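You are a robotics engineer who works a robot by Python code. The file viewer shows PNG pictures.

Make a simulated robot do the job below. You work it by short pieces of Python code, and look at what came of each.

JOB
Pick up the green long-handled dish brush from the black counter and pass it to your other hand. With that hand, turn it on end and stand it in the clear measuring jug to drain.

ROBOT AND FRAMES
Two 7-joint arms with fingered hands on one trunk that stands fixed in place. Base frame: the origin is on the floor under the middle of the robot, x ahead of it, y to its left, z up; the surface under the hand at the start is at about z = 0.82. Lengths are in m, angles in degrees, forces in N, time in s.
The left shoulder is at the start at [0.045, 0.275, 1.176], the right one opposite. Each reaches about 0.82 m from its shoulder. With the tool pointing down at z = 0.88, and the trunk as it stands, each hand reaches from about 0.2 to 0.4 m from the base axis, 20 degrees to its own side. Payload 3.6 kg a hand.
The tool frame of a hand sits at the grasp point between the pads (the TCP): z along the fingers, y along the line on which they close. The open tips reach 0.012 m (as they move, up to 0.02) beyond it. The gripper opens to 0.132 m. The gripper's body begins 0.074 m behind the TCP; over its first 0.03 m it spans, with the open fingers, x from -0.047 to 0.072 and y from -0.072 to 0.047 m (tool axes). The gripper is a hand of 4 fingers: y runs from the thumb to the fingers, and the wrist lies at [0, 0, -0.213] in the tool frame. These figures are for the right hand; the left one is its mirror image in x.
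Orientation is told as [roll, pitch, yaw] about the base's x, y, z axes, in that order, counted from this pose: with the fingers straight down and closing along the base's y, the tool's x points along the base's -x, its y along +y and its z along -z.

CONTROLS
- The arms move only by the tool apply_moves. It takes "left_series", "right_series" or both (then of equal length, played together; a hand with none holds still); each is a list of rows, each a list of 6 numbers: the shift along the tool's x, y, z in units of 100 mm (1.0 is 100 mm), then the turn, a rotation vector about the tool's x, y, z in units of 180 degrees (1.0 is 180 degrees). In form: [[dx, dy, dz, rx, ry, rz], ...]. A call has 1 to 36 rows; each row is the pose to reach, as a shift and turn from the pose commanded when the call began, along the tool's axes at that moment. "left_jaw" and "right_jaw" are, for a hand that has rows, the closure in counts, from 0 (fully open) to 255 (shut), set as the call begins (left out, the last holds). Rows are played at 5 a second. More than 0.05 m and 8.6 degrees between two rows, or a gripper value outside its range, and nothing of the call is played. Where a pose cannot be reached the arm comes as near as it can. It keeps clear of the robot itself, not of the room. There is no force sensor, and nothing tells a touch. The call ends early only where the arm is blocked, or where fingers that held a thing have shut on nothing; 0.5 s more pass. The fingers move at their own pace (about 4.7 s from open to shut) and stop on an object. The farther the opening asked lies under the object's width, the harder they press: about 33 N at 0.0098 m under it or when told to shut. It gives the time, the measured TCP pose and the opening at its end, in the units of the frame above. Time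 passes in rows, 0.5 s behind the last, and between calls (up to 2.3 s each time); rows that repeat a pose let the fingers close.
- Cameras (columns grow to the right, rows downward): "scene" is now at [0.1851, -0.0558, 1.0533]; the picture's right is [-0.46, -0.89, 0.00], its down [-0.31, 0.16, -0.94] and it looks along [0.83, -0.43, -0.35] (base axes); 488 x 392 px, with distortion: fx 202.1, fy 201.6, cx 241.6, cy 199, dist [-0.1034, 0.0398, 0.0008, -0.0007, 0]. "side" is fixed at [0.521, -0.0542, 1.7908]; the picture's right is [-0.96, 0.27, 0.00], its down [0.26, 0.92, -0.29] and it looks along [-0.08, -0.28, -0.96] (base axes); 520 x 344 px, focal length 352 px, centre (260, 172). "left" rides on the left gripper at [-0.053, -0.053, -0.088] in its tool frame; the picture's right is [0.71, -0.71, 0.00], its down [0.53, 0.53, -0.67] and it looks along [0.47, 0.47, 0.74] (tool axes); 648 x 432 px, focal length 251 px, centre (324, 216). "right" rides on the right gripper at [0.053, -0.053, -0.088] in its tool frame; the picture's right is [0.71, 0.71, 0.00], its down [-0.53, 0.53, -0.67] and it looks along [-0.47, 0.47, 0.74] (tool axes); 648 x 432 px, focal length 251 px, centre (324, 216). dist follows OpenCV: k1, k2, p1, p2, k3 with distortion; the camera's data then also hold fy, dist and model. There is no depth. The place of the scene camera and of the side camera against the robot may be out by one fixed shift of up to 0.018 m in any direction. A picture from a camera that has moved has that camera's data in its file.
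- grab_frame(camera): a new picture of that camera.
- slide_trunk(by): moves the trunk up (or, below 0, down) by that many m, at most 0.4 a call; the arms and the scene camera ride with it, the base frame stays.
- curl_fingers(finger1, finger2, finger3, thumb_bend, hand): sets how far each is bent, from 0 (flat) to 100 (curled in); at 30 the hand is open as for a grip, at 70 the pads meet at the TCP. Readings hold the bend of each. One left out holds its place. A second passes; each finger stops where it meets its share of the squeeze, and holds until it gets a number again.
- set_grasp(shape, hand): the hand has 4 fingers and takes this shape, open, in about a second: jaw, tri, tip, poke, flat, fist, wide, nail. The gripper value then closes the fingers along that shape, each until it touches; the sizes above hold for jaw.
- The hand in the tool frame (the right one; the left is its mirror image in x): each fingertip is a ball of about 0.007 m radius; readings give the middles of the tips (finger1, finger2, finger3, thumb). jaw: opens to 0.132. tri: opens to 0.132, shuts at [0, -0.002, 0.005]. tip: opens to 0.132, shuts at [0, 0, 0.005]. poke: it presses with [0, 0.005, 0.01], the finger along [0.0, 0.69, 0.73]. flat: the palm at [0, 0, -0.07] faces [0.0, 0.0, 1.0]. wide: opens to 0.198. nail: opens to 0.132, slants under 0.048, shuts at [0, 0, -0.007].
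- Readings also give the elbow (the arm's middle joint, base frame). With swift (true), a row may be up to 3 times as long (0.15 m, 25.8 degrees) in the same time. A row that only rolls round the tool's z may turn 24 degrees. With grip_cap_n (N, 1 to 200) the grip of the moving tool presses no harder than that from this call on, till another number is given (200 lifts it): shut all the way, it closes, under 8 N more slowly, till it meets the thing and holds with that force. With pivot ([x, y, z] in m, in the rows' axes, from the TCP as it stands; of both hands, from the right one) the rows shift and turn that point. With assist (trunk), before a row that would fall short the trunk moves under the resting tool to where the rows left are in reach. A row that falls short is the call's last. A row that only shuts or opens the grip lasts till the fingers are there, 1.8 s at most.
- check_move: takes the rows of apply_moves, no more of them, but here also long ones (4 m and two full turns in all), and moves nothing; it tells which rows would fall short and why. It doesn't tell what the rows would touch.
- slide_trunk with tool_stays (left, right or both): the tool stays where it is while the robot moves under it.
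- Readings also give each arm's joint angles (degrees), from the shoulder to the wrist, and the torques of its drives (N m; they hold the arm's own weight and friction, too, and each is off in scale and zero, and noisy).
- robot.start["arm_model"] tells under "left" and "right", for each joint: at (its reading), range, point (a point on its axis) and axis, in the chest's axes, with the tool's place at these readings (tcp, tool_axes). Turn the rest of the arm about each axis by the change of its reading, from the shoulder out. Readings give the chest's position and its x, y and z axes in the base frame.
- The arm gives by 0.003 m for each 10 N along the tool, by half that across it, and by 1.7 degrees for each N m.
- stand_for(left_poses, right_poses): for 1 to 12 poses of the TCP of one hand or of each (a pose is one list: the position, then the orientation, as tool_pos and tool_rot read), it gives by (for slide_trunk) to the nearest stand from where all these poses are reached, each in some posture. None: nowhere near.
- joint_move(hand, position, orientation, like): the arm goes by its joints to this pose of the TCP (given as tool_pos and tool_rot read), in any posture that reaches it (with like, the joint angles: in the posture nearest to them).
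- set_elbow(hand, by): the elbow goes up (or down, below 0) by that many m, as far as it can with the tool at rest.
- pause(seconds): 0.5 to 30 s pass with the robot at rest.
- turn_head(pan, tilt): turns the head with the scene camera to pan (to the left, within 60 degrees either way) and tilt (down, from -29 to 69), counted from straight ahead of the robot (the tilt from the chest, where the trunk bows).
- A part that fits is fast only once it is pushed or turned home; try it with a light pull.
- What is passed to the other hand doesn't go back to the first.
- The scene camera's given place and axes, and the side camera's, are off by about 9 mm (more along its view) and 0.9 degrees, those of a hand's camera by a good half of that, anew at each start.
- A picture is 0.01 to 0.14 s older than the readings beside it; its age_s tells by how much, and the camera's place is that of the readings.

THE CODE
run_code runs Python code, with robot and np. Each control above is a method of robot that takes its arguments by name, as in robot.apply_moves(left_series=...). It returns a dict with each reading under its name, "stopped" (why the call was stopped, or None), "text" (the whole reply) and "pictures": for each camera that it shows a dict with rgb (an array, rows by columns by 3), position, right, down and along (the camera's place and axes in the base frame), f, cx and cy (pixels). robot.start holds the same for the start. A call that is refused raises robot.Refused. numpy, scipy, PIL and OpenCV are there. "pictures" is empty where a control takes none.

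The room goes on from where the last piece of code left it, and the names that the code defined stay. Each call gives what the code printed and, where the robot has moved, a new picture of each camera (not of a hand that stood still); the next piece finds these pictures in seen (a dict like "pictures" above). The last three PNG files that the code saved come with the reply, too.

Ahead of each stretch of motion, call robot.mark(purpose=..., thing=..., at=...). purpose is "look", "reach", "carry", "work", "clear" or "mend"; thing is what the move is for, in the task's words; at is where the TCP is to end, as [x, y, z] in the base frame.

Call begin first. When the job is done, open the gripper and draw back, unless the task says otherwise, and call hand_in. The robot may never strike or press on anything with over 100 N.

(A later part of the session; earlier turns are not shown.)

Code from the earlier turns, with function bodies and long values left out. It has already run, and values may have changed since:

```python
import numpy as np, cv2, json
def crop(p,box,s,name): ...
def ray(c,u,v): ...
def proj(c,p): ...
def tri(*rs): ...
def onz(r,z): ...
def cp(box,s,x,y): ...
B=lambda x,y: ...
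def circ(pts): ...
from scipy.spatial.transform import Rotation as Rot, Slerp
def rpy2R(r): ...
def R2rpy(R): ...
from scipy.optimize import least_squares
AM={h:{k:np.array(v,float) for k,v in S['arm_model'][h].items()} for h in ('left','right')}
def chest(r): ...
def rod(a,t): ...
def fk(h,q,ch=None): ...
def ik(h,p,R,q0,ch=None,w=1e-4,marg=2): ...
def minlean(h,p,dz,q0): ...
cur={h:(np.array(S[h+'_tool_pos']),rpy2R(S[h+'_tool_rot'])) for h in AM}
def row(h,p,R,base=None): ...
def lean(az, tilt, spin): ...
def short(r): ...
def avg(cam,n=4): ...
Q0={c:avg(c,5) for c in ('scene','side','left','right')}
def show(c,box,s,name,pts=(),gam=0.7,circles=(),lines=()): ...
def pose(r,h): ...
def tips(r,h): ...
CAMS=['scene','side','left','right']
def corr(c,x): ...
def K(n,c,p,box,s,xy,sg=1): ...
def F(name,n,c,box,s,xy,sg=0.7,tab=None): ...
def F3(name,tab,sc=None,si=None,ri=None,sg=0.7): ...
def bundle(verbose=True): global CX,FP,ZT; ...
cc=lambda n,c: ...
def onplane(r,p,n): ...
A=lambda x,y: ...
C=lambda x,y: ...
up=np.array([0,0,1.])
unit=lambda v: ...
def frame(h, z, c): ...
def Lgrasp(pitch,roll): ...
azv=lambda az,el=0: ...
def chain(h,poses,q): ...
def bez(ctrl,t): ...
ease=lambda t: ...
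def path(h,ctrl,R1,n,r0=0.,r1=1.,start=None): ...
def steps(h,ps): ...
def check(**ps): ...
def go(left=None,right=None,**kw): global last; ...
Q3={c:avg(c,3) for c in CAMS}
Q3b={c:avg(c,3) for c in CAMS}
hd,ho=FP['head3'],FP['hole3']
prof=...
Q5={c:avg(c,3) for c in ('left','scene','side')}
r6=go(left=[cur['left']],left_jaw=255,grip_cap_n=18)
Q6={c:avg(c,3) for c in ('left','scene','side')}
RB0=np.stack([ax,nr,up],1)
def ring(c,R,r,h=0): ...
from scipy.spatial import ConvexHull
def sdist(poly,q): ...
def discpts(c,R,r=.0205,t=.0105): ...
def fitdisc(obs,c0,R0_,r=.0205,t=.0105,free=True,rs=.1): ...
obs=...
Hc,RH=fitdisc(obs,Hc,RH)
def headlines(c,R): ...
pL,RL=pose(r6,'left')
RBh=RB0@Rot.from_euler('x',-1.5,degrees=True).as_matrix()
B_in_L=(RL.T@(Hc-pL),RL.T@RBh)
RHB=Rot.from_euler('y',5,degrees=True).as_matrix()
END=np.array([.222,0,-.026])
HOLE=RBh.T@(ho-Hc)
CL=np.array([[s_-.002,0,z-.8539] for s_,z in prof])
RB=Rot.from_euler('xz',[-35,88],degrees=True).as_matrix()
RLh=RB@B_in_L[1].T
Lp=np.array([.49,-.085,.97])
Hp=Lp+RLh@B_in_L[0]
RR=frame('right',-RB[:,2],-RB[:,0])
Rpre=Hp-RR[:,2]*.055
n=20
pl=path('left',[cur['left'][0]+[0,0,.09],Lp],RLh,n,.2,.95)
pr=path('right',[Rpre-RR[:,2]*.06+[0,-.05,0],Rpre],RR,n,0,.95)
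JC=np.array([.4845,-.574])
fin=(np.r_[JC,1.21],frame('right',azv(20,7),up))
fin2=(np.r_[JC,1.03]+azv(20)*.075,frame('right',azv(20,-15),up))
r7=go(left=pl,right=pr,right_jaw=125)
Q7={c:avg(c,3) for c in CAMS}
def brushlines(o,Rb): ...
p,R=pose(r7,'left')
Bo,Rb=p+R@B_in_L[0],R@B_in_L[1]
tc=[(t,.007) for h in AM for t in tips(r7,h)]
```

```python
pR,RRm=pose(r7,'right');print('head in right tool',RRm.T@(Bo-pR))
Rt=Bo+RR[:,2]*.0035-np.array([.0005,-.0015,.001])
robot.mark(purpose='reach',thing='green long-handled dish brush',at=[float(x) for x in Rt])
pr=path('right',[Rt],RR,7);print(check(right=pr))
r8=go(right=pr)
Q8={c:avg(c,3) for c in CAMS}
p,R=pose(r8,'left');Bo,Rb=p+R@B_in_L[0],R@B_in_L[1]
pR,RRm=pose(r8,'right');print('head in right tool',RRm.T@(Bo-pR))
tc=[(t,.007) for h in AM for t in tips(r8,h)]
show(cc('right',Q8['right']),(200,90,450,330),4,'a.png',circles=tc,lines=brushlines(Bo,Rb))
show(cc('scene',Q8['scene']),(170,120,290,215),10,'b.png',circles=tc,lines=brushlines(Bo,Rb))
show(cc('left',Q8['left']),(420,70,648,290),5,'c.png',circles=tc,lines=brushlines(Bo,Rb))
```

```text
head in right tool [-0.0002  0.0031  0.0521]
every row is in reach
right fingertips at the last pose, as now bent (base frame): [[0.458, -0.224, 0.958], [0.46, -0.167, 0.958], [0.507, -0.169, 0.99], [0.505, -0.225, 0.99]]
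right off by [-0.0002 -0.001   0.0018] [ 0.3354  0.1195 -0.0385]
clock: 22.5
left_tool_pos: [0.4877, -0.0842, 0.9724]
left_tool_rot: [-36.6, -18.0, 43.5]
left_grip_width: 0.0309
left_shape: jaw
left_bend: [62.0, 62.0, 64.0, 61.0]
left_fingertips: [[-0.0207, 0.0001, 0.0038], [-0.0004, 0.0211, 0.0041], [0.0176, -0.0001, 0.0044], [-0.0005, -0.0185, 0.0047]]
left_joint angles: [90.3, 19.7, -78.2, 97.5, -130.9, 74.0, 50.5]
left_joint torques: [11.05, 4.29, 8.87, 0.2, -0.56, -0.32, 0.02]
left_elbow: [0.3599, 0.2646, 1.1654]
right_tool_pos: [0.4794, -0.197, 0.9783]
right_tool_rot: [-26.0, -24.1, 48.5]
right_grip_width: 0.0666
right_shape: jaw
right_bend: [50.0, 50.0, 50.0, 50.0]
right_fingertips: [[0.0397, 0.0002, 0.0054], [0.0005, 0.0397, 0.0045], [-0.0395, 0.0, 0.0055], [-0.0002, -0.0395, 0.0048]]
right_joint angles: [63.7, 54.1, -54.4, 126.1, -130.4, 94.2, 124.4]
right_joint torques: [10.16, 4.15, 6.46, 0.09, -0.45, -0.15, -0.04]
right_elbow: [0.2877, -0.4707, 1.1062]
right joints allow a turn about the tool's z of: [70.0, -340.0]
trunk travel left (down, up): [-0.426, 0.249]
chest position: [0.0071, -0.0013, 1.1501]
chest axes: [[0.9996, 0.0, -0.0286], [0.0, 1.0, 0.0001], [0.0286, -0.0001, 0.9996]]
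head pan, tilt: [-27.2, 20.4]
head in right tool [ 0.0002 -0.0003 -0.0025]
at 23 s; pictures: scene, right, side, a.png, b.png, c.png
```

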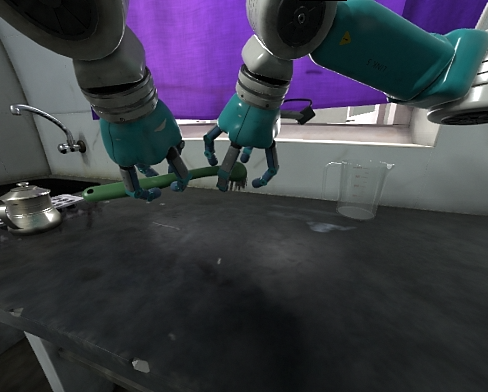

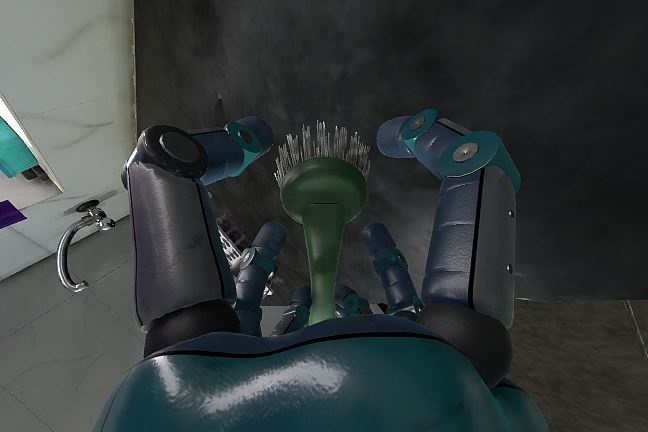

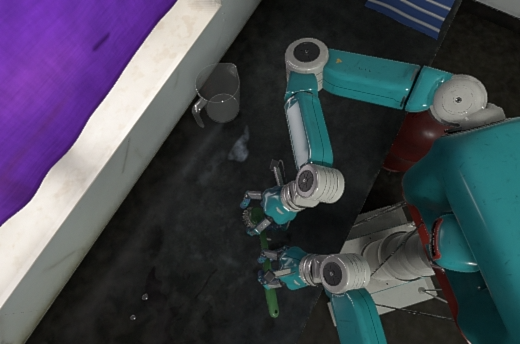

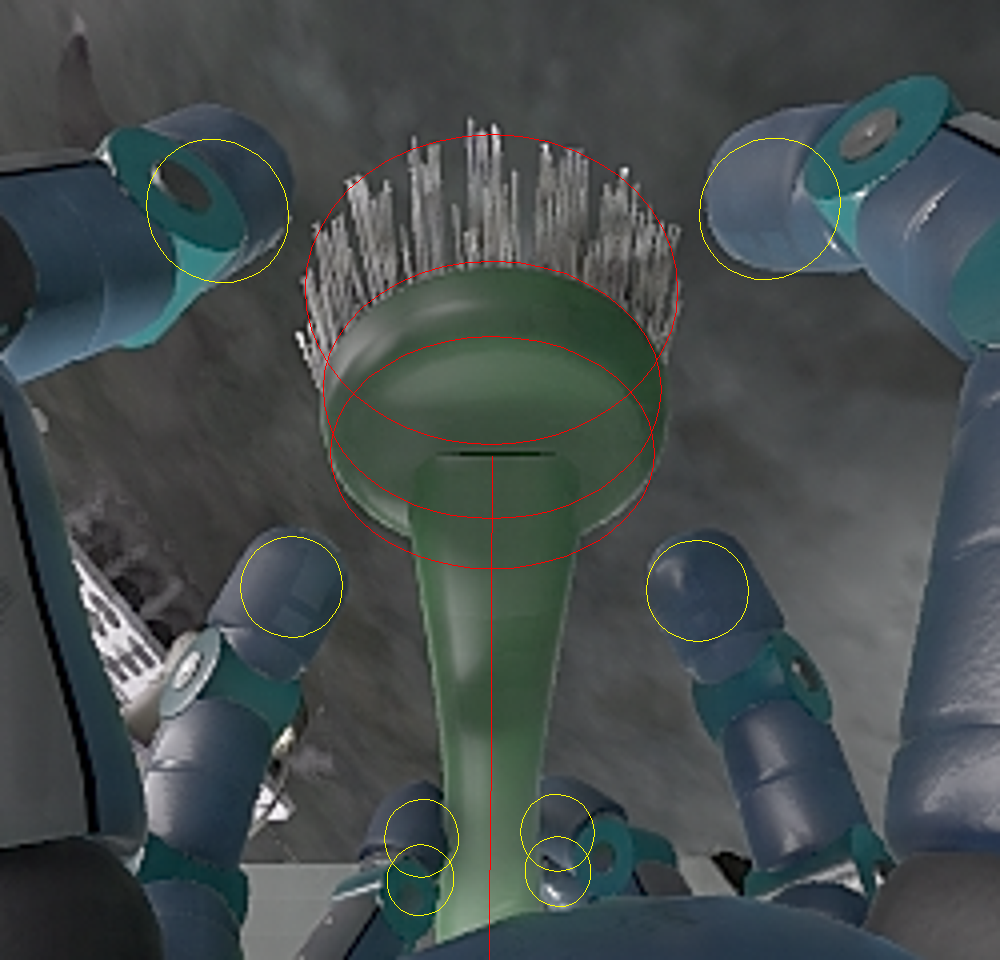

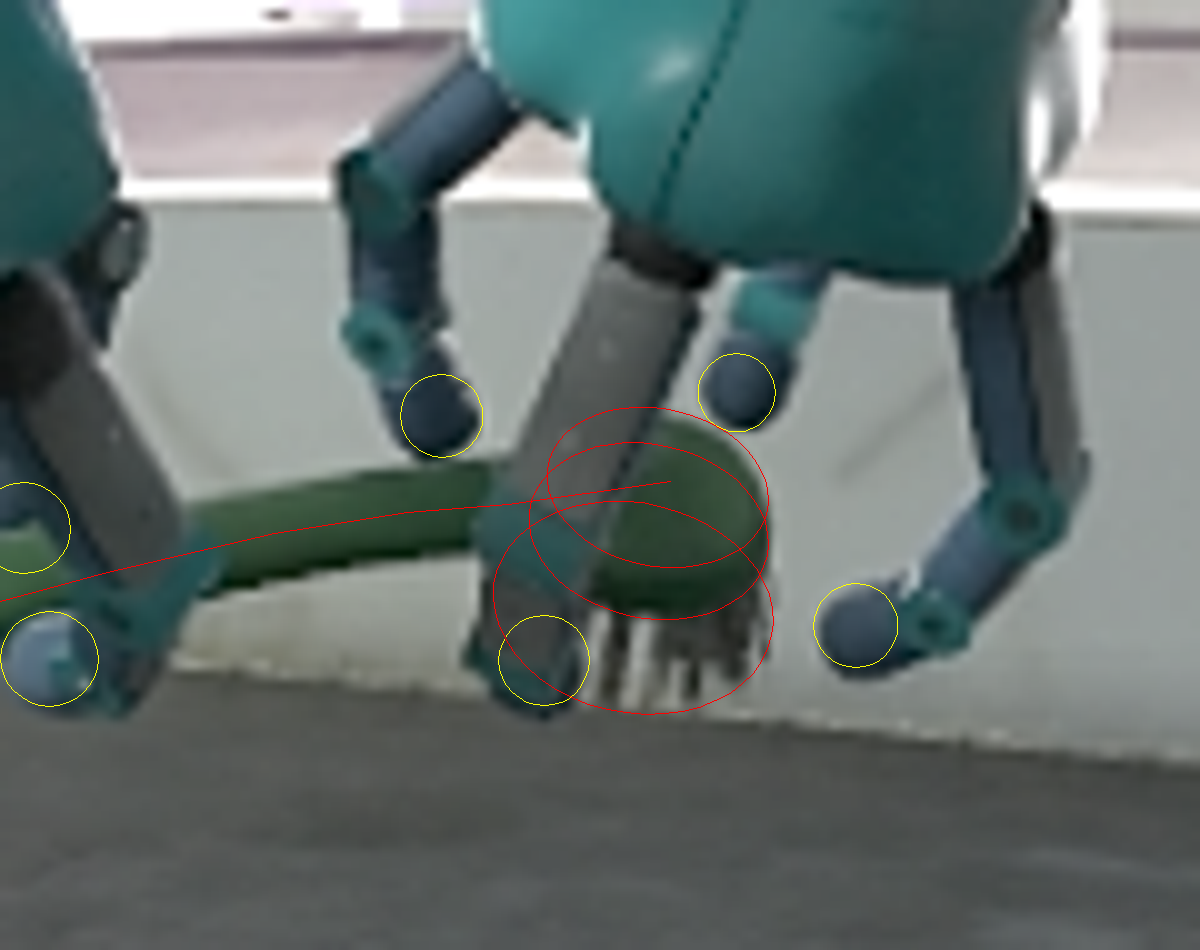

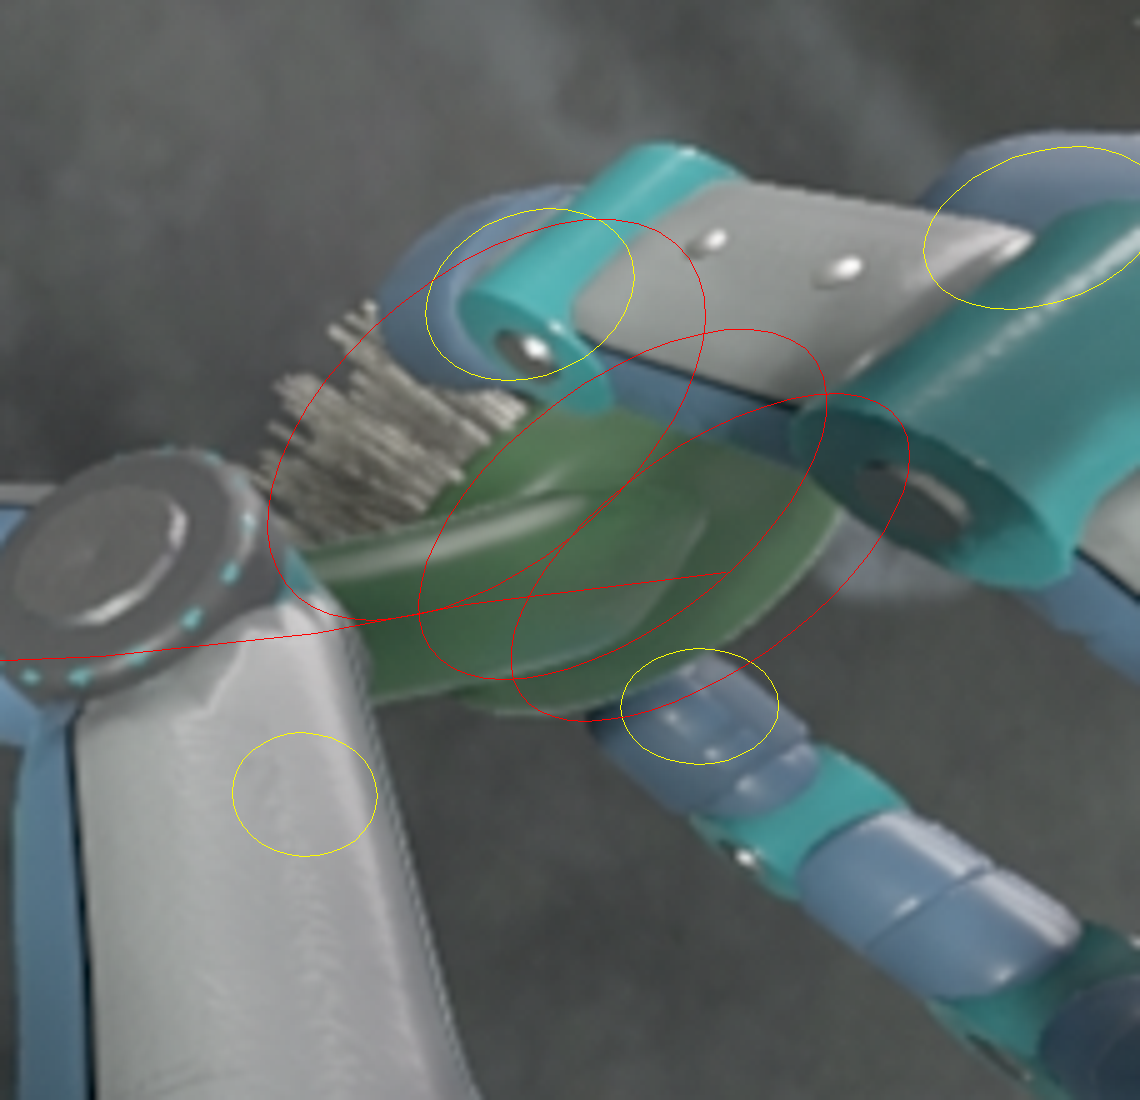

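```python
robot.mark(purpose='reach',thing='green long-handled dish brush',at=[float(x) for x in Rt])
r9=go(right=[cur['right']],right_jaw=255,grip_cap_n=22)
Q9={c:avg(c,3) for c in CAMS}
p,R=pose(r9,'left');Bo,Rb=p+R@B_in_L[0],R@B_in_L[1]
pR,RRm=pose(r9,'right');print('head in right tool',RRm.T@(Bo-pR))
tc=[(t,.007) for t in tips(r9,'right')]
show(cc('right',Q9['right']),(200,90,450,330),4,'a.png',circles=tc)
show(cc('scene',Q9['scene']),(170,120,290,215),10,'b.png')
show(cc('left',Q9['left']),(420,70,648,290),5,'c.png')
```

```text
right off by [-0.0002 -0.0006  0.0019] [0.4705 0.1225 0.2025]
clock: 24.6
left_tool_pos: [0.4878, -0.0843, 0.9723]
left_tool_rot: [-36.6, -17.9, 43.4]
left_grip_width: 0.0309
left_shape: jaw
left_bend: [62.0, 62.0, 64.0, 61.0]
left_fingertips: [[-0.0207, 0.0001, 0.0038], [-0.0004, 0.0211, 0.0041], [0.0176, -0.0001, 0.0044], [-0.0005, -0.0185, 0.0047]]
left_joint angles: [90.2, 19.7, -78.2, 97.5, -130.9, 73.9, 50.4]
left_joint torques: [10.94, 5.16, 8.69, 0.72, -0.54, -0.24, -0.04]
left_elbow: [0.3599, 0.2646, 1.1654]
right_tool_pos: [0.4794, -0.1966, 0.9784]
right_tool_rot: [-25.9, -24.2, 48.7]
right_grip_width: 0.0375
right_shape: jaw
right_bend: [60.0, 60.0, 60.0, 59.0]
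right_fingertips: [[0.0244, 0.0002, 0.0051], [-0.0001, 0.0241, 0.0049], [-0.0237, -0.0003, 0.0045], [0.0, -0.0242, 0.0037]]
right_joint angles: [63.6, 54.2, -54.3, 126.2, -130.4, 94.0, 124.3]
right_joint torques: [9.74, 5.37, 6.18, 0.19, -0.37, 0.08, -0.08]
right_elbow: [0.2856, -0.4711, 1.1079]
right joints allow a turn about the tool's z of: [70.0, -340.0]
trunk travel left (down, up): [-0.426, 0.249]
chest position: [0.0072, -0.0012, 1.1501]
chest axes: [[0.9996, 0.0, -0.0287], [0.0, 1.0, 0.0], [0.0287, 0.0, 0.9996]]
head pan, tilt: [-27.2, 20.4]
head in right tool [ 0.0005 -0.0006 -0.0025]
at 25 s; pictures: scene, right, side, a.png, b.png, c.png
```

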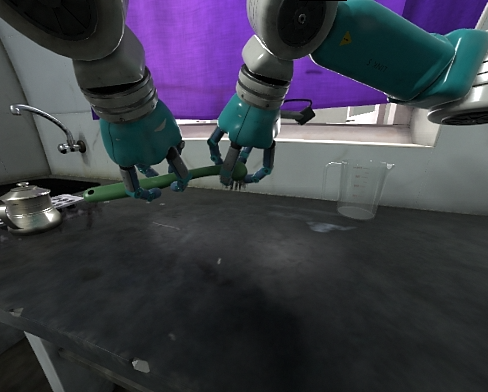

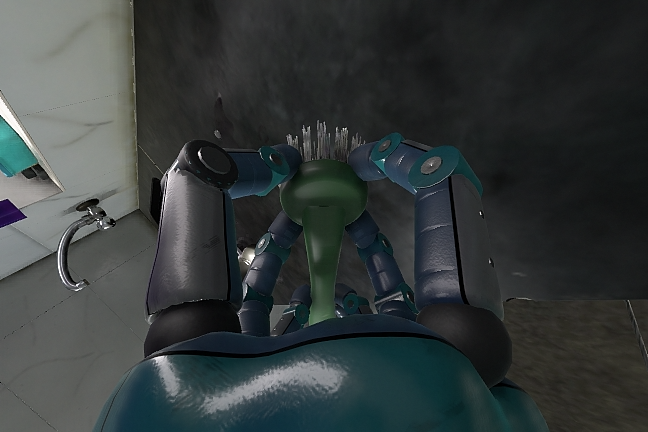

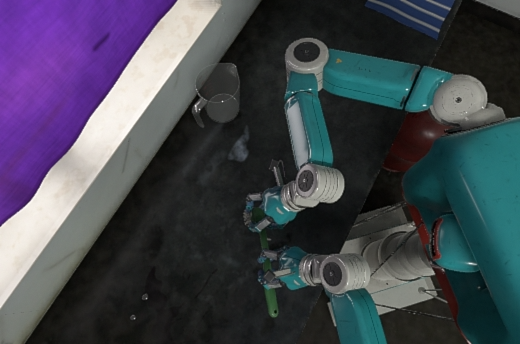

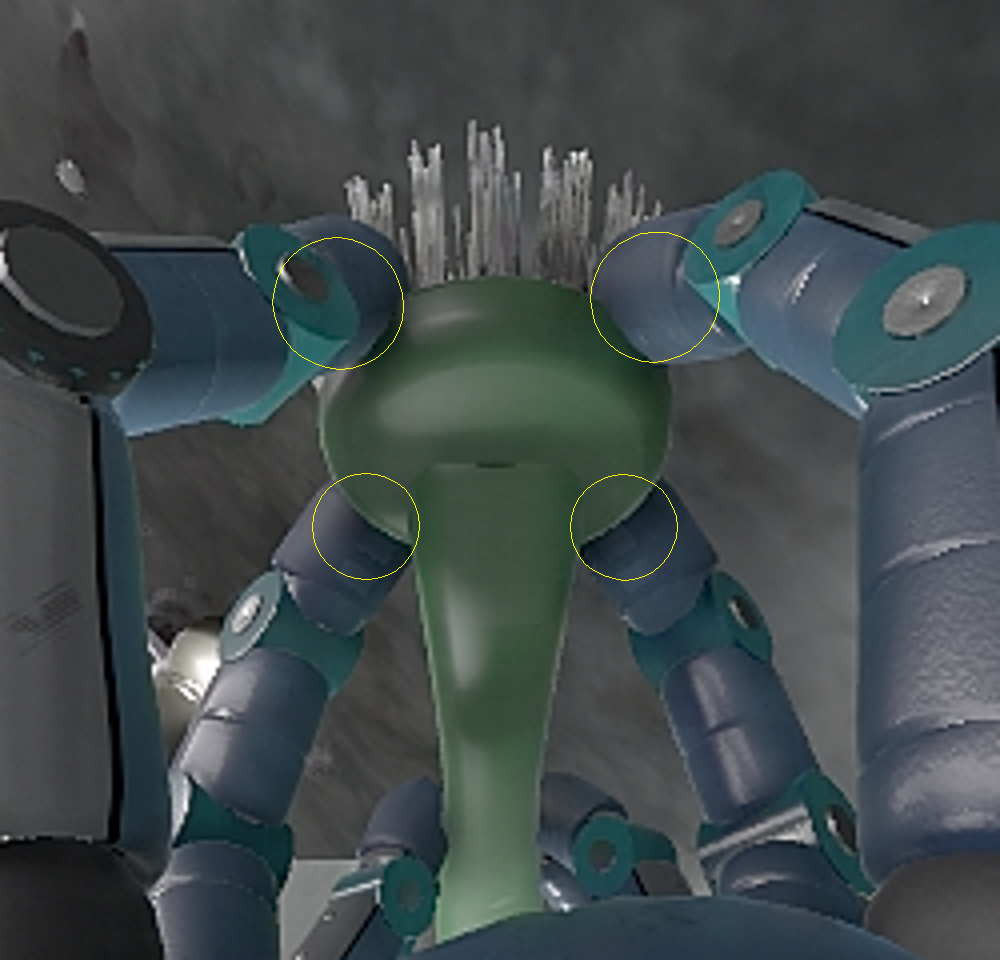

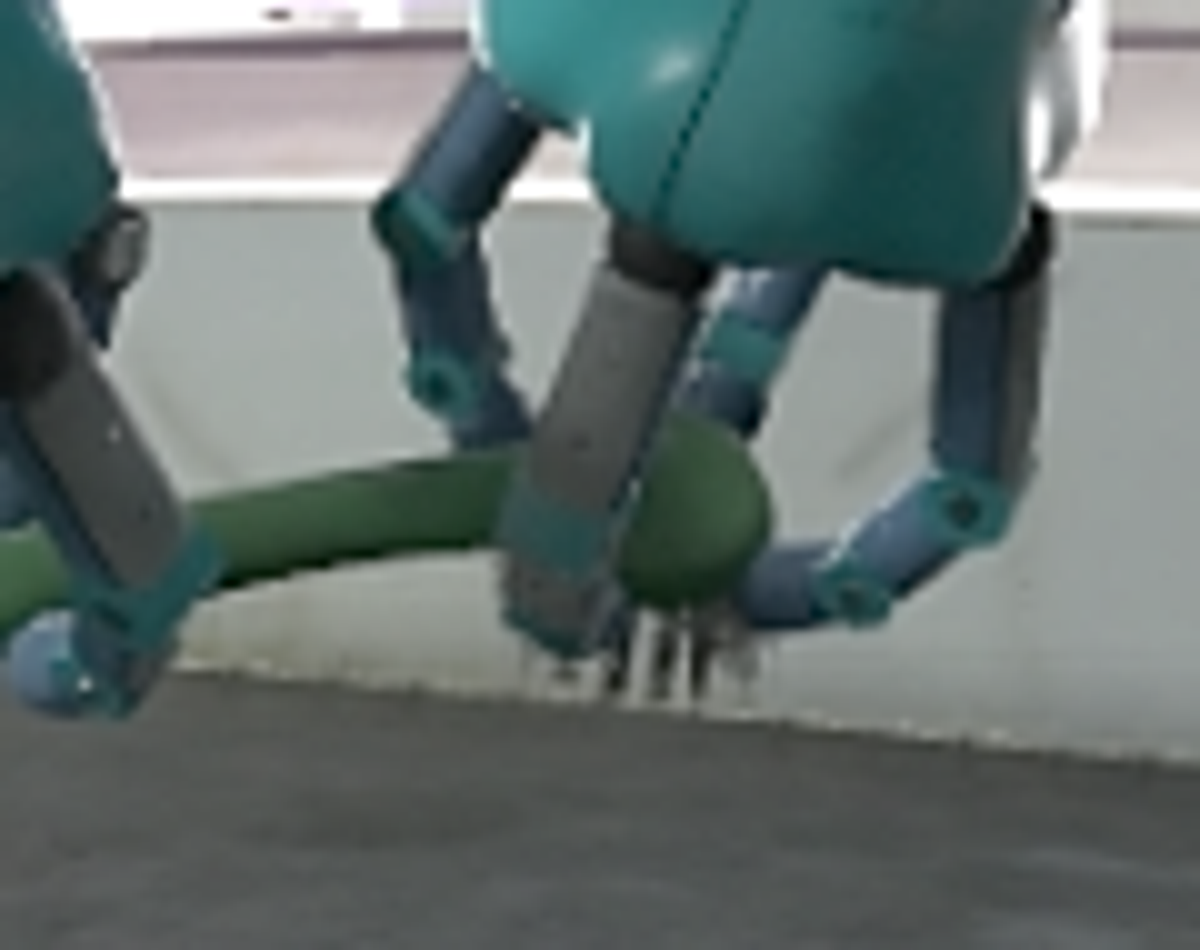

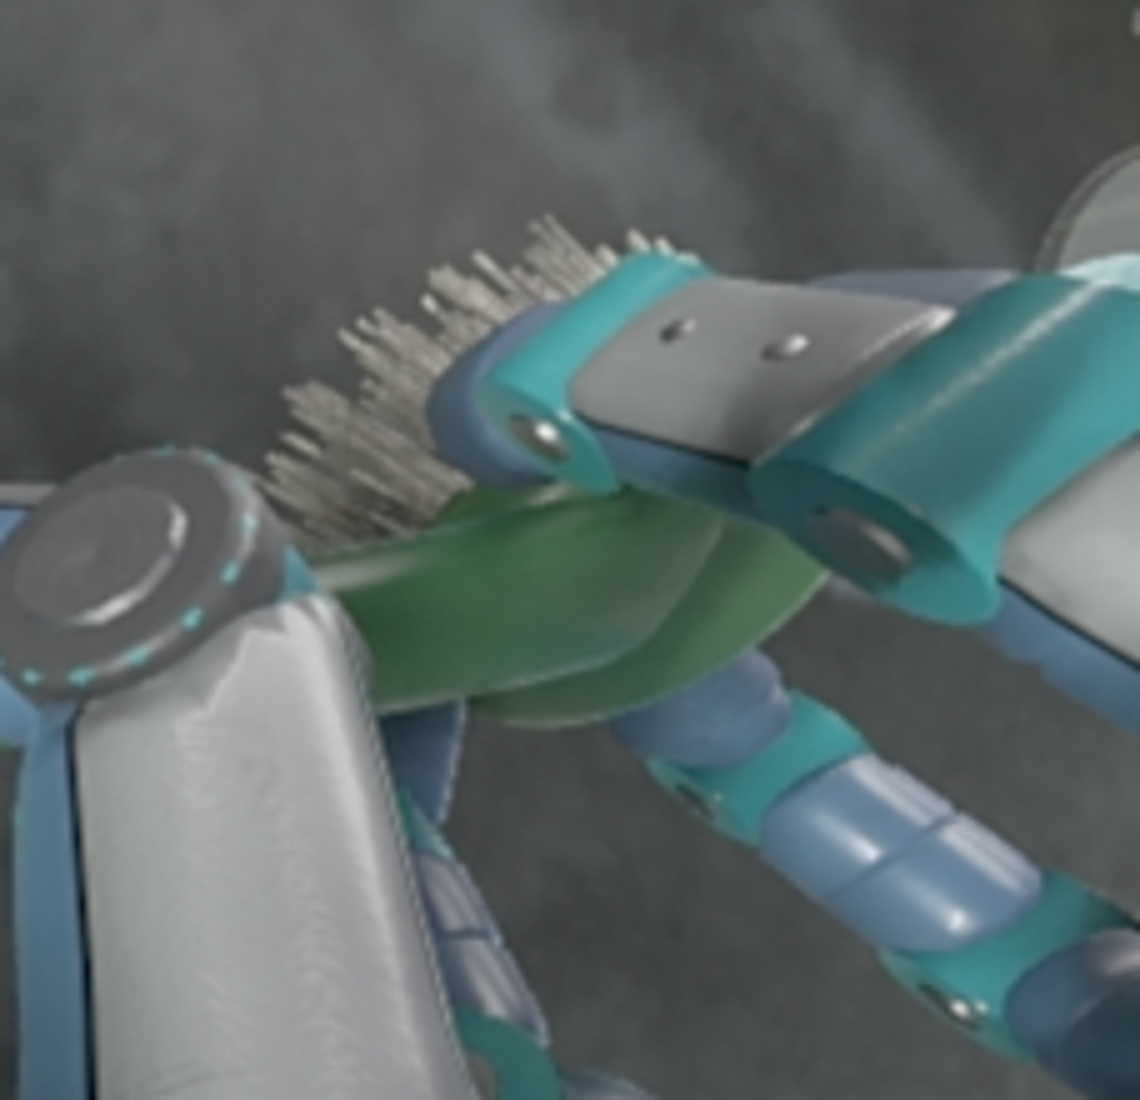

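```python
B_in_R=(RRm.T@(Bo-pR),RRm.T@Rb)
Lback=Lp-RLh[:,2]*.075+np.array([-.01,.09,.02])
robot.mark(purpose='clear',thing='green long-handled dish brush',at=[float(x) for x in Lback])
r10=go(left=[cur['left']],left_jaw=125)
Q10={c:avg(c,2) for c in CAMS}
p,R=pose(r10,'right');Bo,Rb=p+R@B_in_R[0],R@B_in_R[1]
show(cc('scene',Q10['scene']),(70,110,290,230),6,'b.png',lines=brushlines(Bo,Rb))
```

```text
left off by [-0.0022  0.0008  0.0027] [ 0.0941  0.1138 -0.1521]
clock: 26.0
left_tool_pos: [0.4878, -0.0842, 0.9727]
left_tool_rot: [-36.6, -18.0, 43.6]
left_grip_width: 0.068
left_shape: jaw
left_bend: [50.0, 50.0, 50.0, 49.0]
left_fingertips: [[-0.0402, 0.0002, 0.0052], [-0.0003, 0.0398, 0.0053], [0.0402, -0.0001, 0.0049], [0.0003, -0.0402, 0.005]]
left_joint angles: [90.3, 19.7, -78.2, 97.5, -130.9, 74.0, 50.5]
left_joint torques: [10.69, 4.57, 8.31, 0.18, -0.5, -0.21, 0.03]
left_elbow: [0.3599, 0.2646, 1.1654]
right_tool_pos: [0.4795, -0.197, 0.9778]
right_tool_rot: [-26.0, -24.0, 48.6]
right_grip_width: 0.0374
right_shape: jaw
right_bend: [60.0, 60.0, 60.0, 59.0]
right_fingertips: [[0.0244, -0.0002, 0.0043], [-0.0001, 0.0241, 0.0049], [-0.0237, -0.0003, 0.0045], [0.0, -0.0242, 0.0037]]
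right_joint angles: [63.7, 54.1, -54.4, 126.1, -130.5, 94.3, 124.3]
right_joint torques: [11.26, 4.46, 6.82, 0.2, -0.46, -0.07, 0.04]
right_elbow: [0.2844, -0.4685, 1.108]
left joints allow a turn about the tool's z of: [210.0, -150.0]
trunk travel left (down, up): [-0.426, 0.249]
chest position: [0.0072, -0.0012, 1.1501]
chest axes: [[0.9996, 0.0, -0.0287], [0.0, 1.0, 0.0], [0.0287, 0.0, 0.9996]]
head pan, tilt: [-27.2, 20.4]
at 26 s; pictures: scene, left, side, b.png
```

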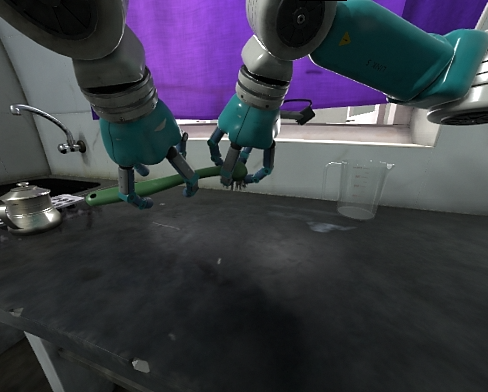

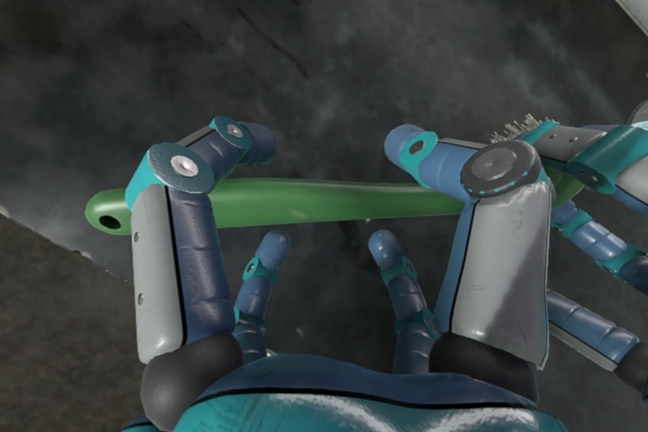

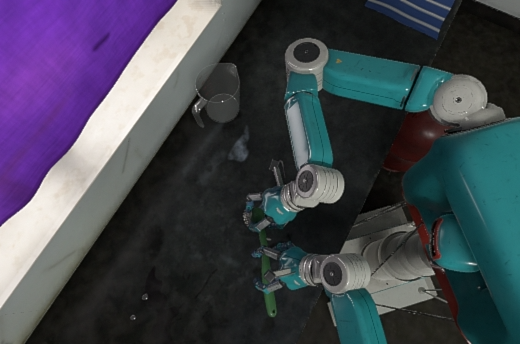

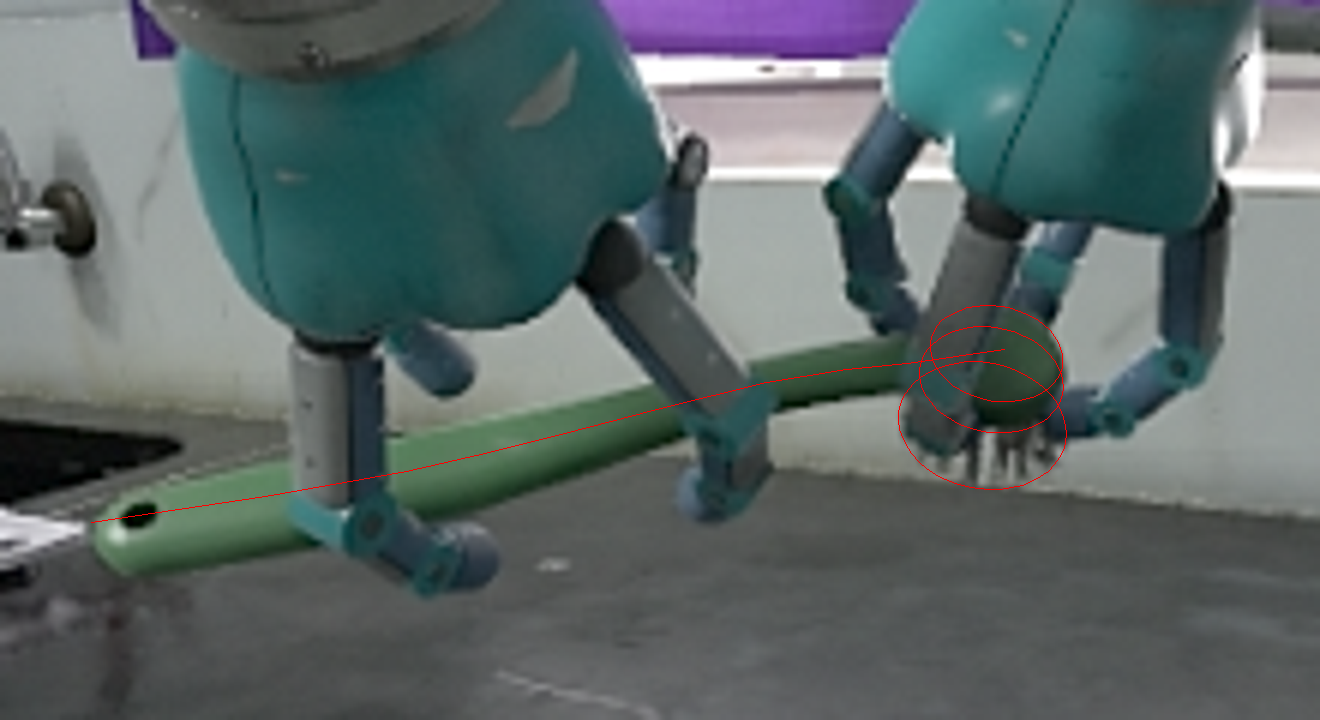

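```python
Lback=Lp-RLh[:,2]*.10+np.array([0,.09,.01])
pl=path('left',[Lp-RLh[:,2]*.085+[0,.01,0],Lback],RLh,10)
print(steps('left',pl),check(left=pl))
robot.mark(purpose='clear',thing='green long-handled dish brush',at=[float(x) for x in Lback])
r11=go(left=pl,left_jaw=0)
Q11={c:avg(c,3) for c in CAMS}
p,R=pose(r11,'right');Bo,Rb=p+R@B_in_R[0],R@B_in_R[1]
show(cc('scene',Q11['scene']),(70,130,290,230),6,'a.png',lines=brushlines(Bo,Rb))
show(cc('side',Q11['side']),(225,190,310,330),8,'b.png',lines=brushlines(Bo,Rb))
cS=cc('side',Q0['side']);cC=cc('scene',Q0['scene'])
for uv in ((314,71),(339,31)):
    w,e=tri(ray(cS,101,42),ray(cC,*uv));print('curtain mark',w,e,(w[0]-w[1]-1.193)/2**.5)
for d in (0,.03,.06): print('front curtain corner',onplane(ray(cC,390,73),np.array([1.193-d*2**.5,0,0]),unit([1,-1,0])))
```

```text
(np.float64(0.025111598244636383), np.float64(6.950344552831658e-15)) every row is in reach
left fingertips at the last pose, as now bent (base frame): [[0.46, 0.057, 1.066], [0.416, 0.059, 1.031], [0.405, 0.005, 1.042], [0.449, 0.003, 1.077]]
left off by [-0.0014  0.0011  0.0018] [-0.0436  0.2586 -0.3524]
clock: 28.5
left_tool_pos: [0.4293, 0.0321, 1.058]
left_tool_rot: [-36.6, -17.8, 43.4]
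left_grip_width: 0.1305
left_shape: jaw
left_bend: [30.0, 30.0, 30.0, 31.0]
left_fingertips: [[-0.073, 0.0003, 0.0052], [-0.0004, 0.0722, 0.0047], [0.0731, -0.0007, 0.0054], [0.0, -0.0728, 0.0048]]
left_joint angles: [93.1, 43.0, -69.0, 126.6, -119.3, 82.7, 53.4]
left_joint torques: [9.29, 4.73, 8.07, -0.81, -0.48, -0.28, 0.0]
left_elbow: [0.3414, 0.3745, 1.2187]
right_tool_pos: [0.4794, -0.1969, 0.9781]
right_tool_rot: [-26.0, -24.1, 48.4]
right_grip_width: 0.0376
right_shape: jaw
right_bend: [60.0, 60.0, 60.0, 59.0]
right_fingertips: [[0.0244, -0.0002, 0.0043], [-0.0001, 0.0241, 0.0049], [-0.0237, -0.0003, 0.0045], [0.0, -0.0242, 0.0037]]
right_joint angles: [63.9, 54.1, -54.3, 126.1, -130.2, 94.4, 124.3]
right_joint torques: [10.69, 4.79, 6.59, 0.68, -0.5, -0.12, -0.03]
right_elbow: [0.2861, -0.4699, 1.1061]
left joints allow a turn about the tool's z of: [310.0, -140.0]
trunk travel left (down, up): [-0.426, 0.249]
chest position: [0.0072, 0.0005, 1.1484]
chest axes: [[0.9996, 0.0, -0.0291], [0.0, 1.0, 0.0], [0.0291, 0.0, 0.9996]]
head pan, tilt: [-27.2, 20.4]
curtain mark [ 0.6875 -0.5672  1.2148] [0.001, 0.001] 0.043611199791368314
curtain mark [ 0.6377 -0.539   1.2819] [0.0414, 0.0414] -0.011487638294930779
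front curtain corner [ 0.5172 -0.6758  1.1914]
front curtain corner [ 0.5023 -0.6483  1.1848]
front curtain corner [ 0.4873 -0.6208  1.1783]
at 28 s; pictures: scene, left, side, a.png, b.png
```

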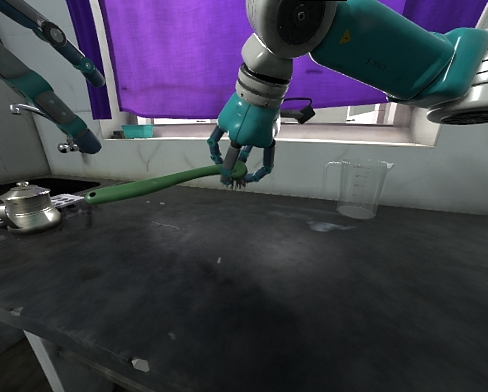

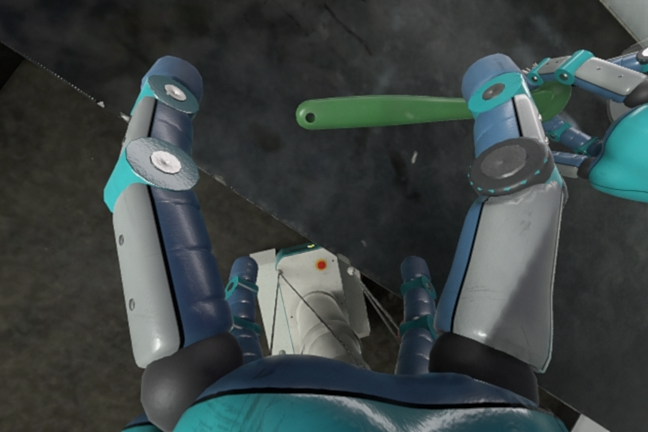

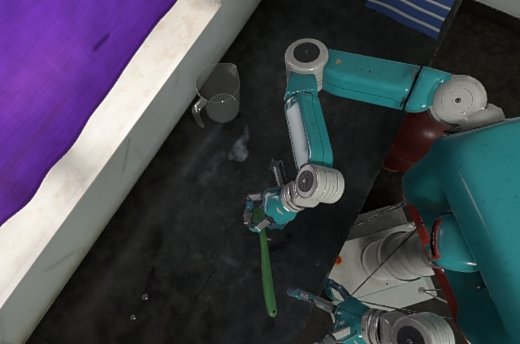

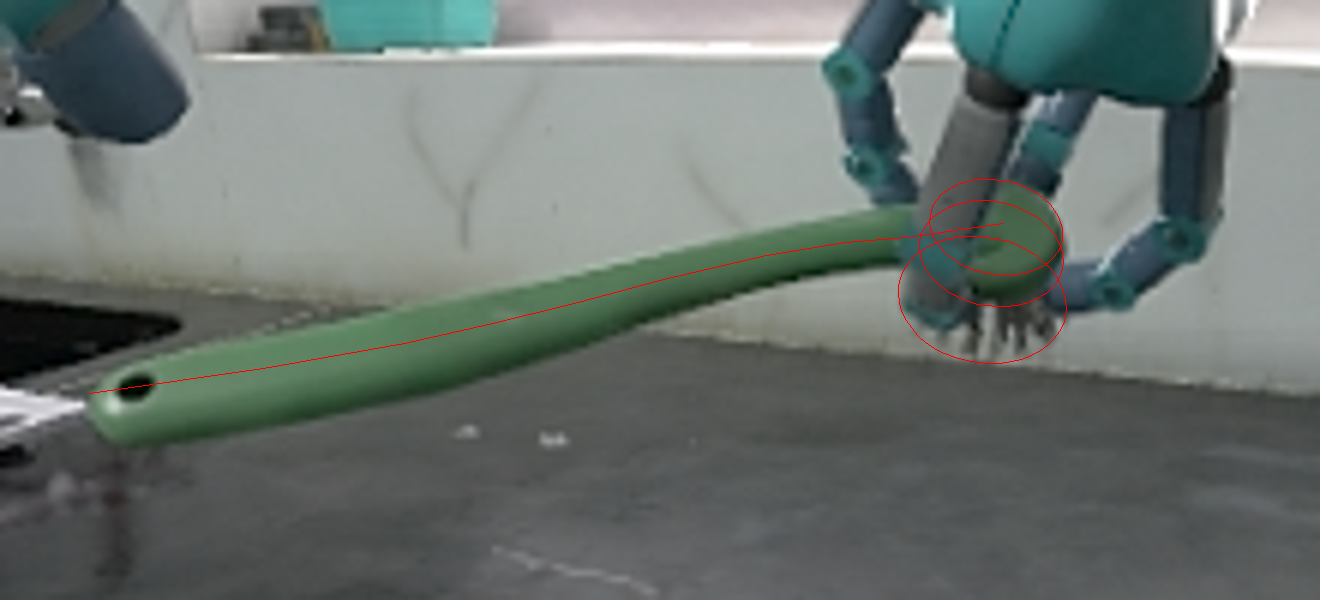

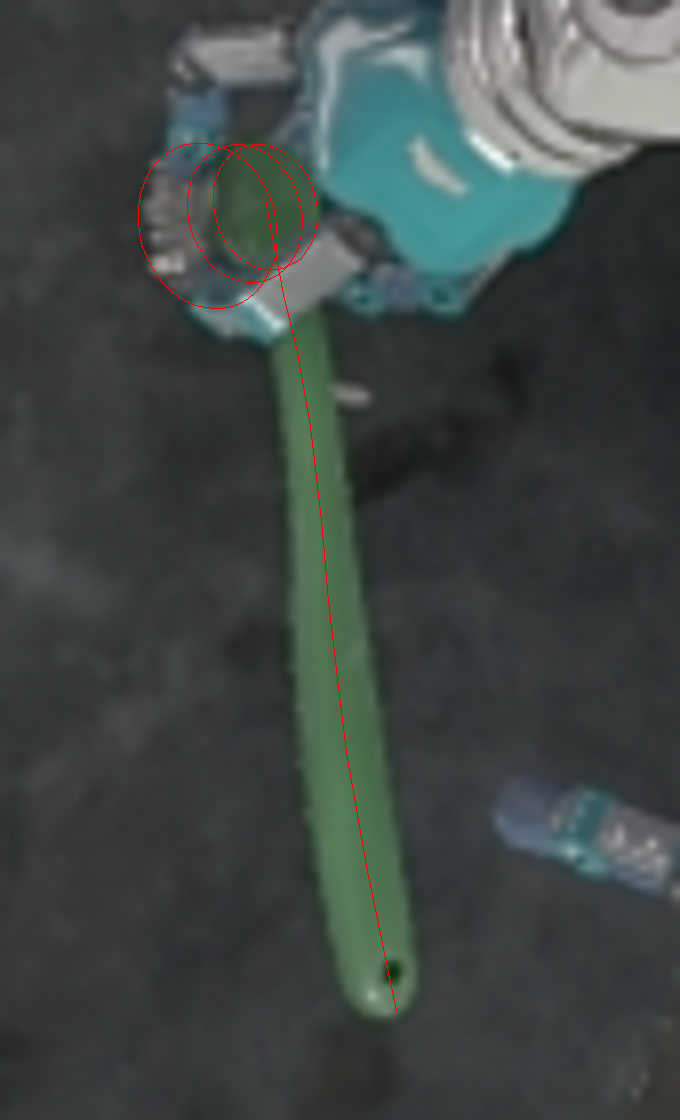

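```python
hole,e=tri(ray(cc('scene',Q11['scene']),*cp((70,130),6,136,386)),ray(cc('side',Q11['side']),*cp((225,190),8,392,971)),ray(cc('left',Q11['left']),310,117.5));print(hole,e,Bo+Rb@HOLE,np.linalg.norm(hole-Bo),np.linalg.norm(HOLE))
Bo=Bo-R[:,2]*.001
def align(a,b):
    a=unit(a);b=unit(b);c=np.cross(a,b);return Rot.from_rotvec(unit(c)*np.arctan2(np.linalg.norm(c),a@b)).as_matrix()
Rb=align(Rb@HOLE,hole-Bo)@Rb
B_in_R=(R.T@(Bo-p),R.T@Rb)
ENDt=B_in_R[0]+B_in_R[1]@END;print('end in tool',ENDt)
W=azv(-45)
def stand(endp,updir,az):
    # tool pose with the handle's end at endp, the line end->TCP along updir, fingers toward az
    u=unit(-ENDt);f=unit(np.array([0,0,1.])-u*u[2]);Ft=np.stack([u,f,np.cross(u,f)],1)
    U=unit(updir);Fw=unit(azv(az)-U*(azv(az)@U));R=np.stack([U,Fw,np.cross(U,Fw)],1)@Ft.T
    return np.array(endp)-R@ENDt,R
AZ=25
Pent,Rent=stand(np.r_[JC,.995]-W*.010,up+azv(AZ)*.06-W*.09,AZ-5)
print(Pent,Rent[:,2])
p0=cur['right'][0]
pr=path('right',[p0+[-.01,-.06,.15],Pent+[-.01,.16,.012],Pent],Rent,27,0.0,.92)
print(steps('right',pr),check(right=pr))
q=np.array(r11['right_joint angles']);ch=chest(r11)
for p_,R_ in pr:
    e=p_+R_@ENDt;q,er,_=ik('right',p_,R_,q,ch,w=3e-3)
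    print(p_,'end',e,'to jug %.3f wall %.3f'%(np.linalg.norm(e[:2]-JC),(1.193-p_[0]+p_[1])/2**.5),np.round(q))
Pfin,Rfin=stand(np.r_[JC,.825]-azv(AZ)*.005,azv(AZ,67),AZ)
print(Pfin,Rfin[:,2],check(right=pr+[(Pfin,Rfin),(Pfin-Rfin[:,2]*.1+[0,0,.03],Rfin)]))
```

```text
[0.5019 0.0143 0.9587] [0.0008, 0.0011, 0.0017] [0.4991 0.0122 0.9636] 0.21434733157846017 0.21154025084684047
end in tool [-0.1557  0.1554  0.0317]
[ 0.4754 -0.5472  1.2163] [ 0.9318  0.3241 -0.1634]
(np.float64(0.02654603355764145), np.float64(7.247780303534484)) every row is in reach
right fingertips at the last pose, as now bent (base frame): [[0.487, -0.56, 1.235], [0.483, -0.564, 1.201], [0.472, -0.533, 1.198], [0.475, -0.528, 1.232]]
[ 0.4795 -0.1965  0.978 ] end [0.5045 0.0226 0.951 ] to jug 0.597 wall 0.366 [  64.   54.  -55.  126. -131.   94.  124.]
[ 0.4792 -0.1983  0.9822] end [0.5014 0.0207 0.9519] to jug 0.595 wall 0.365 [  64.   55.  -55.  127. -131.   95.  123.]
[ 0.4787 -0.2012  0.9892] end [0.4964 0.0173 0.9533] to jug 0.591 wall 0.363 [  65.   55.  -55.  128. -131.   95.  122.]
[ 0.4781 -0.2055  0.9988] end [0.4896 0.012  0.9551] to jug 0.586 wall 0.360 [  66.   56.  -55.  129. -131.   96.  120.]
[ 0.4773 -0.2113  1.0107] end [0.4814 0.0043 0.9571] to jug 0.578 wall 0.357 [  67.   58.  -55.  130. -131.   96.  117.]
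[ 0.4764 -0.2186  1.0248] end [ 0.4722 -0.0063  0.9592] to jug 0.568 wall 0.352 [  69.   60.  -55.  132. -131.   96.  113.]
[ 0.4755 -0.2276  1.0406] end [ 0.4625 -0.0204  0.9613] to jug 0.554 wall 0.346 [  70.   63.  -55.  134. -131.   96.  109.]
[ 0.4745 -0.2385  1.0577] end [ 0.4528 -0.0385  0.9634] to jug 0.536 wall 0.339 [  71.   66.  -55.  136. -132.   95.  104.]
[ 0.4735 -0.2513  1.0758] end [ 0.4436 -0.0608  0.9653] to jug 0.515 wall 0.331 [  72.   70.  -54.  138. -132.   93.   99.]
[ 0.4725 -0.266   1.0944] end [ 0.4355 -0.0875  0.9673] to jug 0.489 wall 0.321 [  72.   75.  -53.  140. -132.   89.   92.]
[ 0.4716 -0.2827  1.1129] end [ 0.4291 -0.1186  0.9693] to jug 0.459 wall 0.310 [  72.   81.  -52.  141. -132.   84.   85.]
[ 0.4708 -0.3013  1.1309] end [ 0.4246 -0.1535  0.9714] to jug 0.425 wall 0.298 [  68.   87.  -47.  142. -132.   79.   77.]
[ 0.4702 -0.3215  1.1478] end [ 0.4224 -0.1918  0.9738] to jug 0.387 wall 0.284 [  63.   94.  -42.  142. -132.   70.   69.]
[ 0.4698 -0.343   1.1633] end [ 0.4225 -0.2324  0.9765] to jug 0.347 wall 0.269 [  61.  103.  -42.  141. -133.   58.   63.]
[ 0.4697 -0.3656  1.177 ] end [ 0.4248 -0.2745  0.9793] to jug 0.305 wall 0.253 [  59.  111.  -44.  139. -134.   46.   58.]
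[ 0.4697 -0.3886  1.1886] end [ 0.429  -0.3168  0.9823] to jug 0.263 wall 0.237 [  58.  118.  -47.  137. -136.   33.   53.]
[ 0.47   -0.4117  1.198 ] end [ 0.4348 -0.3582  0.9852] to jug 0.221 wall 0.220 [  57.  123.  -51.  133. -138.   21.   49.]
[ 0.4704 -0.4343  1.2053] end [ 0.4417 -0.3977  0.988 ] to jug 0.181 wall 0.204 [  56.  126.  -54.  129. -141.   11.   45.]
[ 0.471  -0.4558  1.2106] end [ 0.449  -0.4342  0.9905] to jug 0.144 wall 0.188 [  56.  127.  -57.  125. -144.    3.   42.]
[ 0.4718 -0.4759  1.2141] end [ 0.4563 -0.4671  0.9926] to jug 0.111 wall 0.174 [  56.  128.  -60.  120. -147.   -5.   40.]
[ 0.4725 -0.4939  1.2161] end [ 0.4631 -0.4958  0.9941] to jug 0.081 wall 0.160 [  56.  127.  -62.  116. -149.  -11.   37.]
[ 0.4733 -0.5098  1.2171] end [ 0.4688 -0.5197  0.9951] to jug 0.057 wall 0.148 [  56.  127.  -64.  112. -150.  -16.   35.]
[ 0.474  -0.523   1.2173] end [ 0.4732 -0.5386  0.9956] to jug 0.037 wall 0.139 [  56.  126.  -65.  108. -151.  -20.   34.]
[ 0.4746 -0.5335  1.2171] end [ 0.476  -0.5524  0.9957] to jug 0.023 wall 0.131 [  56.  125.  -66.  106. -152.  -23.   33.]
[ 0.475  -0.5411  1.2167] end [ 0.4771 -0.5608  0.9954] to jug 0.015 wall 0.125 [  56.  125.  -66.  104. -152.  -24.   33.]
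[ 0.4753 -0.5457  1.2164] end [ 0.4773 -0.5654  0.9951] to jug 0.011 wall 0.122 [  55.  125.  -66.  103. -153.  -25.   33.]
[ 0.4754 -0.5472  1.2163] end [ 0.4774 -0.5669  0.995 ] to jug 0.010 wall 0.120 [  55.  125.  -66.  103. -153.  -26.   33.]
[ 0.5587 -0.5394  1.0296] [ 0.7752  0.3615 -0.518 ] every row is in reach
right fingertips at the last pose, as now bent (base frame): [[0.499, -0.586, 1.125], [0.484, -0.593, 1.095], [0.47, -0.563, 1.095], [0.485, -0.555, 1.125]]
at 28 s; pictures: scene, side
```

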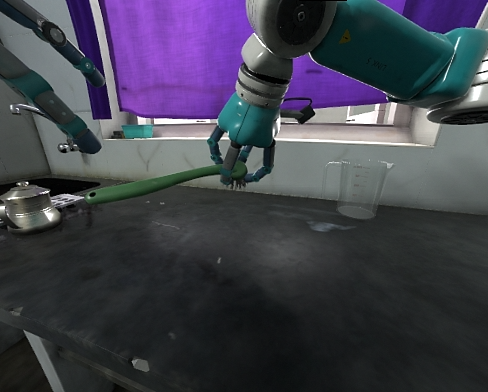

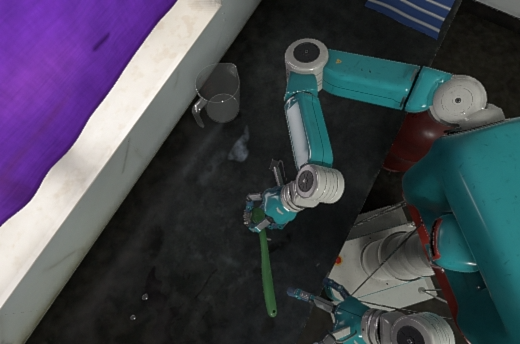

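```python
robot.mark(purpose='carry',thing='green long-handled dish brush',at=[float(x) for x in Pfin])
r12=go(right=pr)
Q12={c:avg(c,3) for c in CAMS}
p,R=pose(r12,'right');Bo,Rb=p+R@B_in_R[0],R@B_in_R[1]
jl=lambda:[ring(np.r_[JC,.966],np.eye(3),.058),ring(np.r_[JC,.823],np.eye(3),.049)]
show(cc('scene',Q12['scene']),(300,20,440,235),6,'a.png',lines=brushlines(Bo,Rb)+jl())
show(cc('side',Q12['side']),(165,0,295,135),8,'b.png',lines=brushlines(Bo,Rb)+jl())
```

```text
right off by [-0.0011 -0.0008  0.0016] [ 0.1634  0.0431 -0.071 ]
clock: 34.4
left_tool_pos: [0.4297, 0.0313, 1.0582]
left_tool_rot: [-36.6, -18.1, 43.5]
left_grip_width: 0.1305
left_shape: jaw
left_bend: [30.0, 30.0, 30.0, 31.0]
left_fingertips: [[-0.073, 0.0003, 0.0052], [-0.0004, 0.0722, 0.0047], [0.0731, -0.0007, 0.0054], [0.0, -0.0728, 0.0048]]
left_joint angles: [93.1, 42.9, -69.0, 126.5, -119.3, 82.8, 53.4]
left_joint torques: [9.7, 4.04, 7.5, -0.81, -0.47, -0.2, -0.01]
left_elbow: [0.3389, 0.3751, 1.2196]
right_tool_pos: [0.4743, -0.548, 1.2179]
right_tool_rot: [-75.6, 49.0, 120.1]
right_grip_width: 0.0376
right_shape: jaw
right_bend: [60.0, 60.0, 60.0, 59.0]
right_fingertips: [[0.0236, 0.0, 0.0048], [-0.0001, 0.0241, 0.0049], [-0.0237, -0.0003, 0.0045], [0.0, -0.0242, 0.0037]]
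right_joint angles: [45.6, 126.4, -58.9, 102.6, -144.9, -26.9, 27.9]
right_joint torques: [3.43, 9.79, 6.45, -2.69, 0.44, -0.08, -0.06]
right_elbow: [-0.0017, -0.5485, 1.3067]
right joints allow a turn about the tool's z of: [170.0, -210.0]
trunk travel left (down, up): [-0.426, 0.249]
chest position: [0.0069, 0.0004, 1.1483]
chest axes: [[0.9996, 0.0, -0.0288], [0.0, 1.0, 0.0001], [0.0288, -0.0001, 0.9996]]
head pan, tilt: [-27.2, 20.4]
at 34 s; pictures: scene, right, side, a.png, b.png
```

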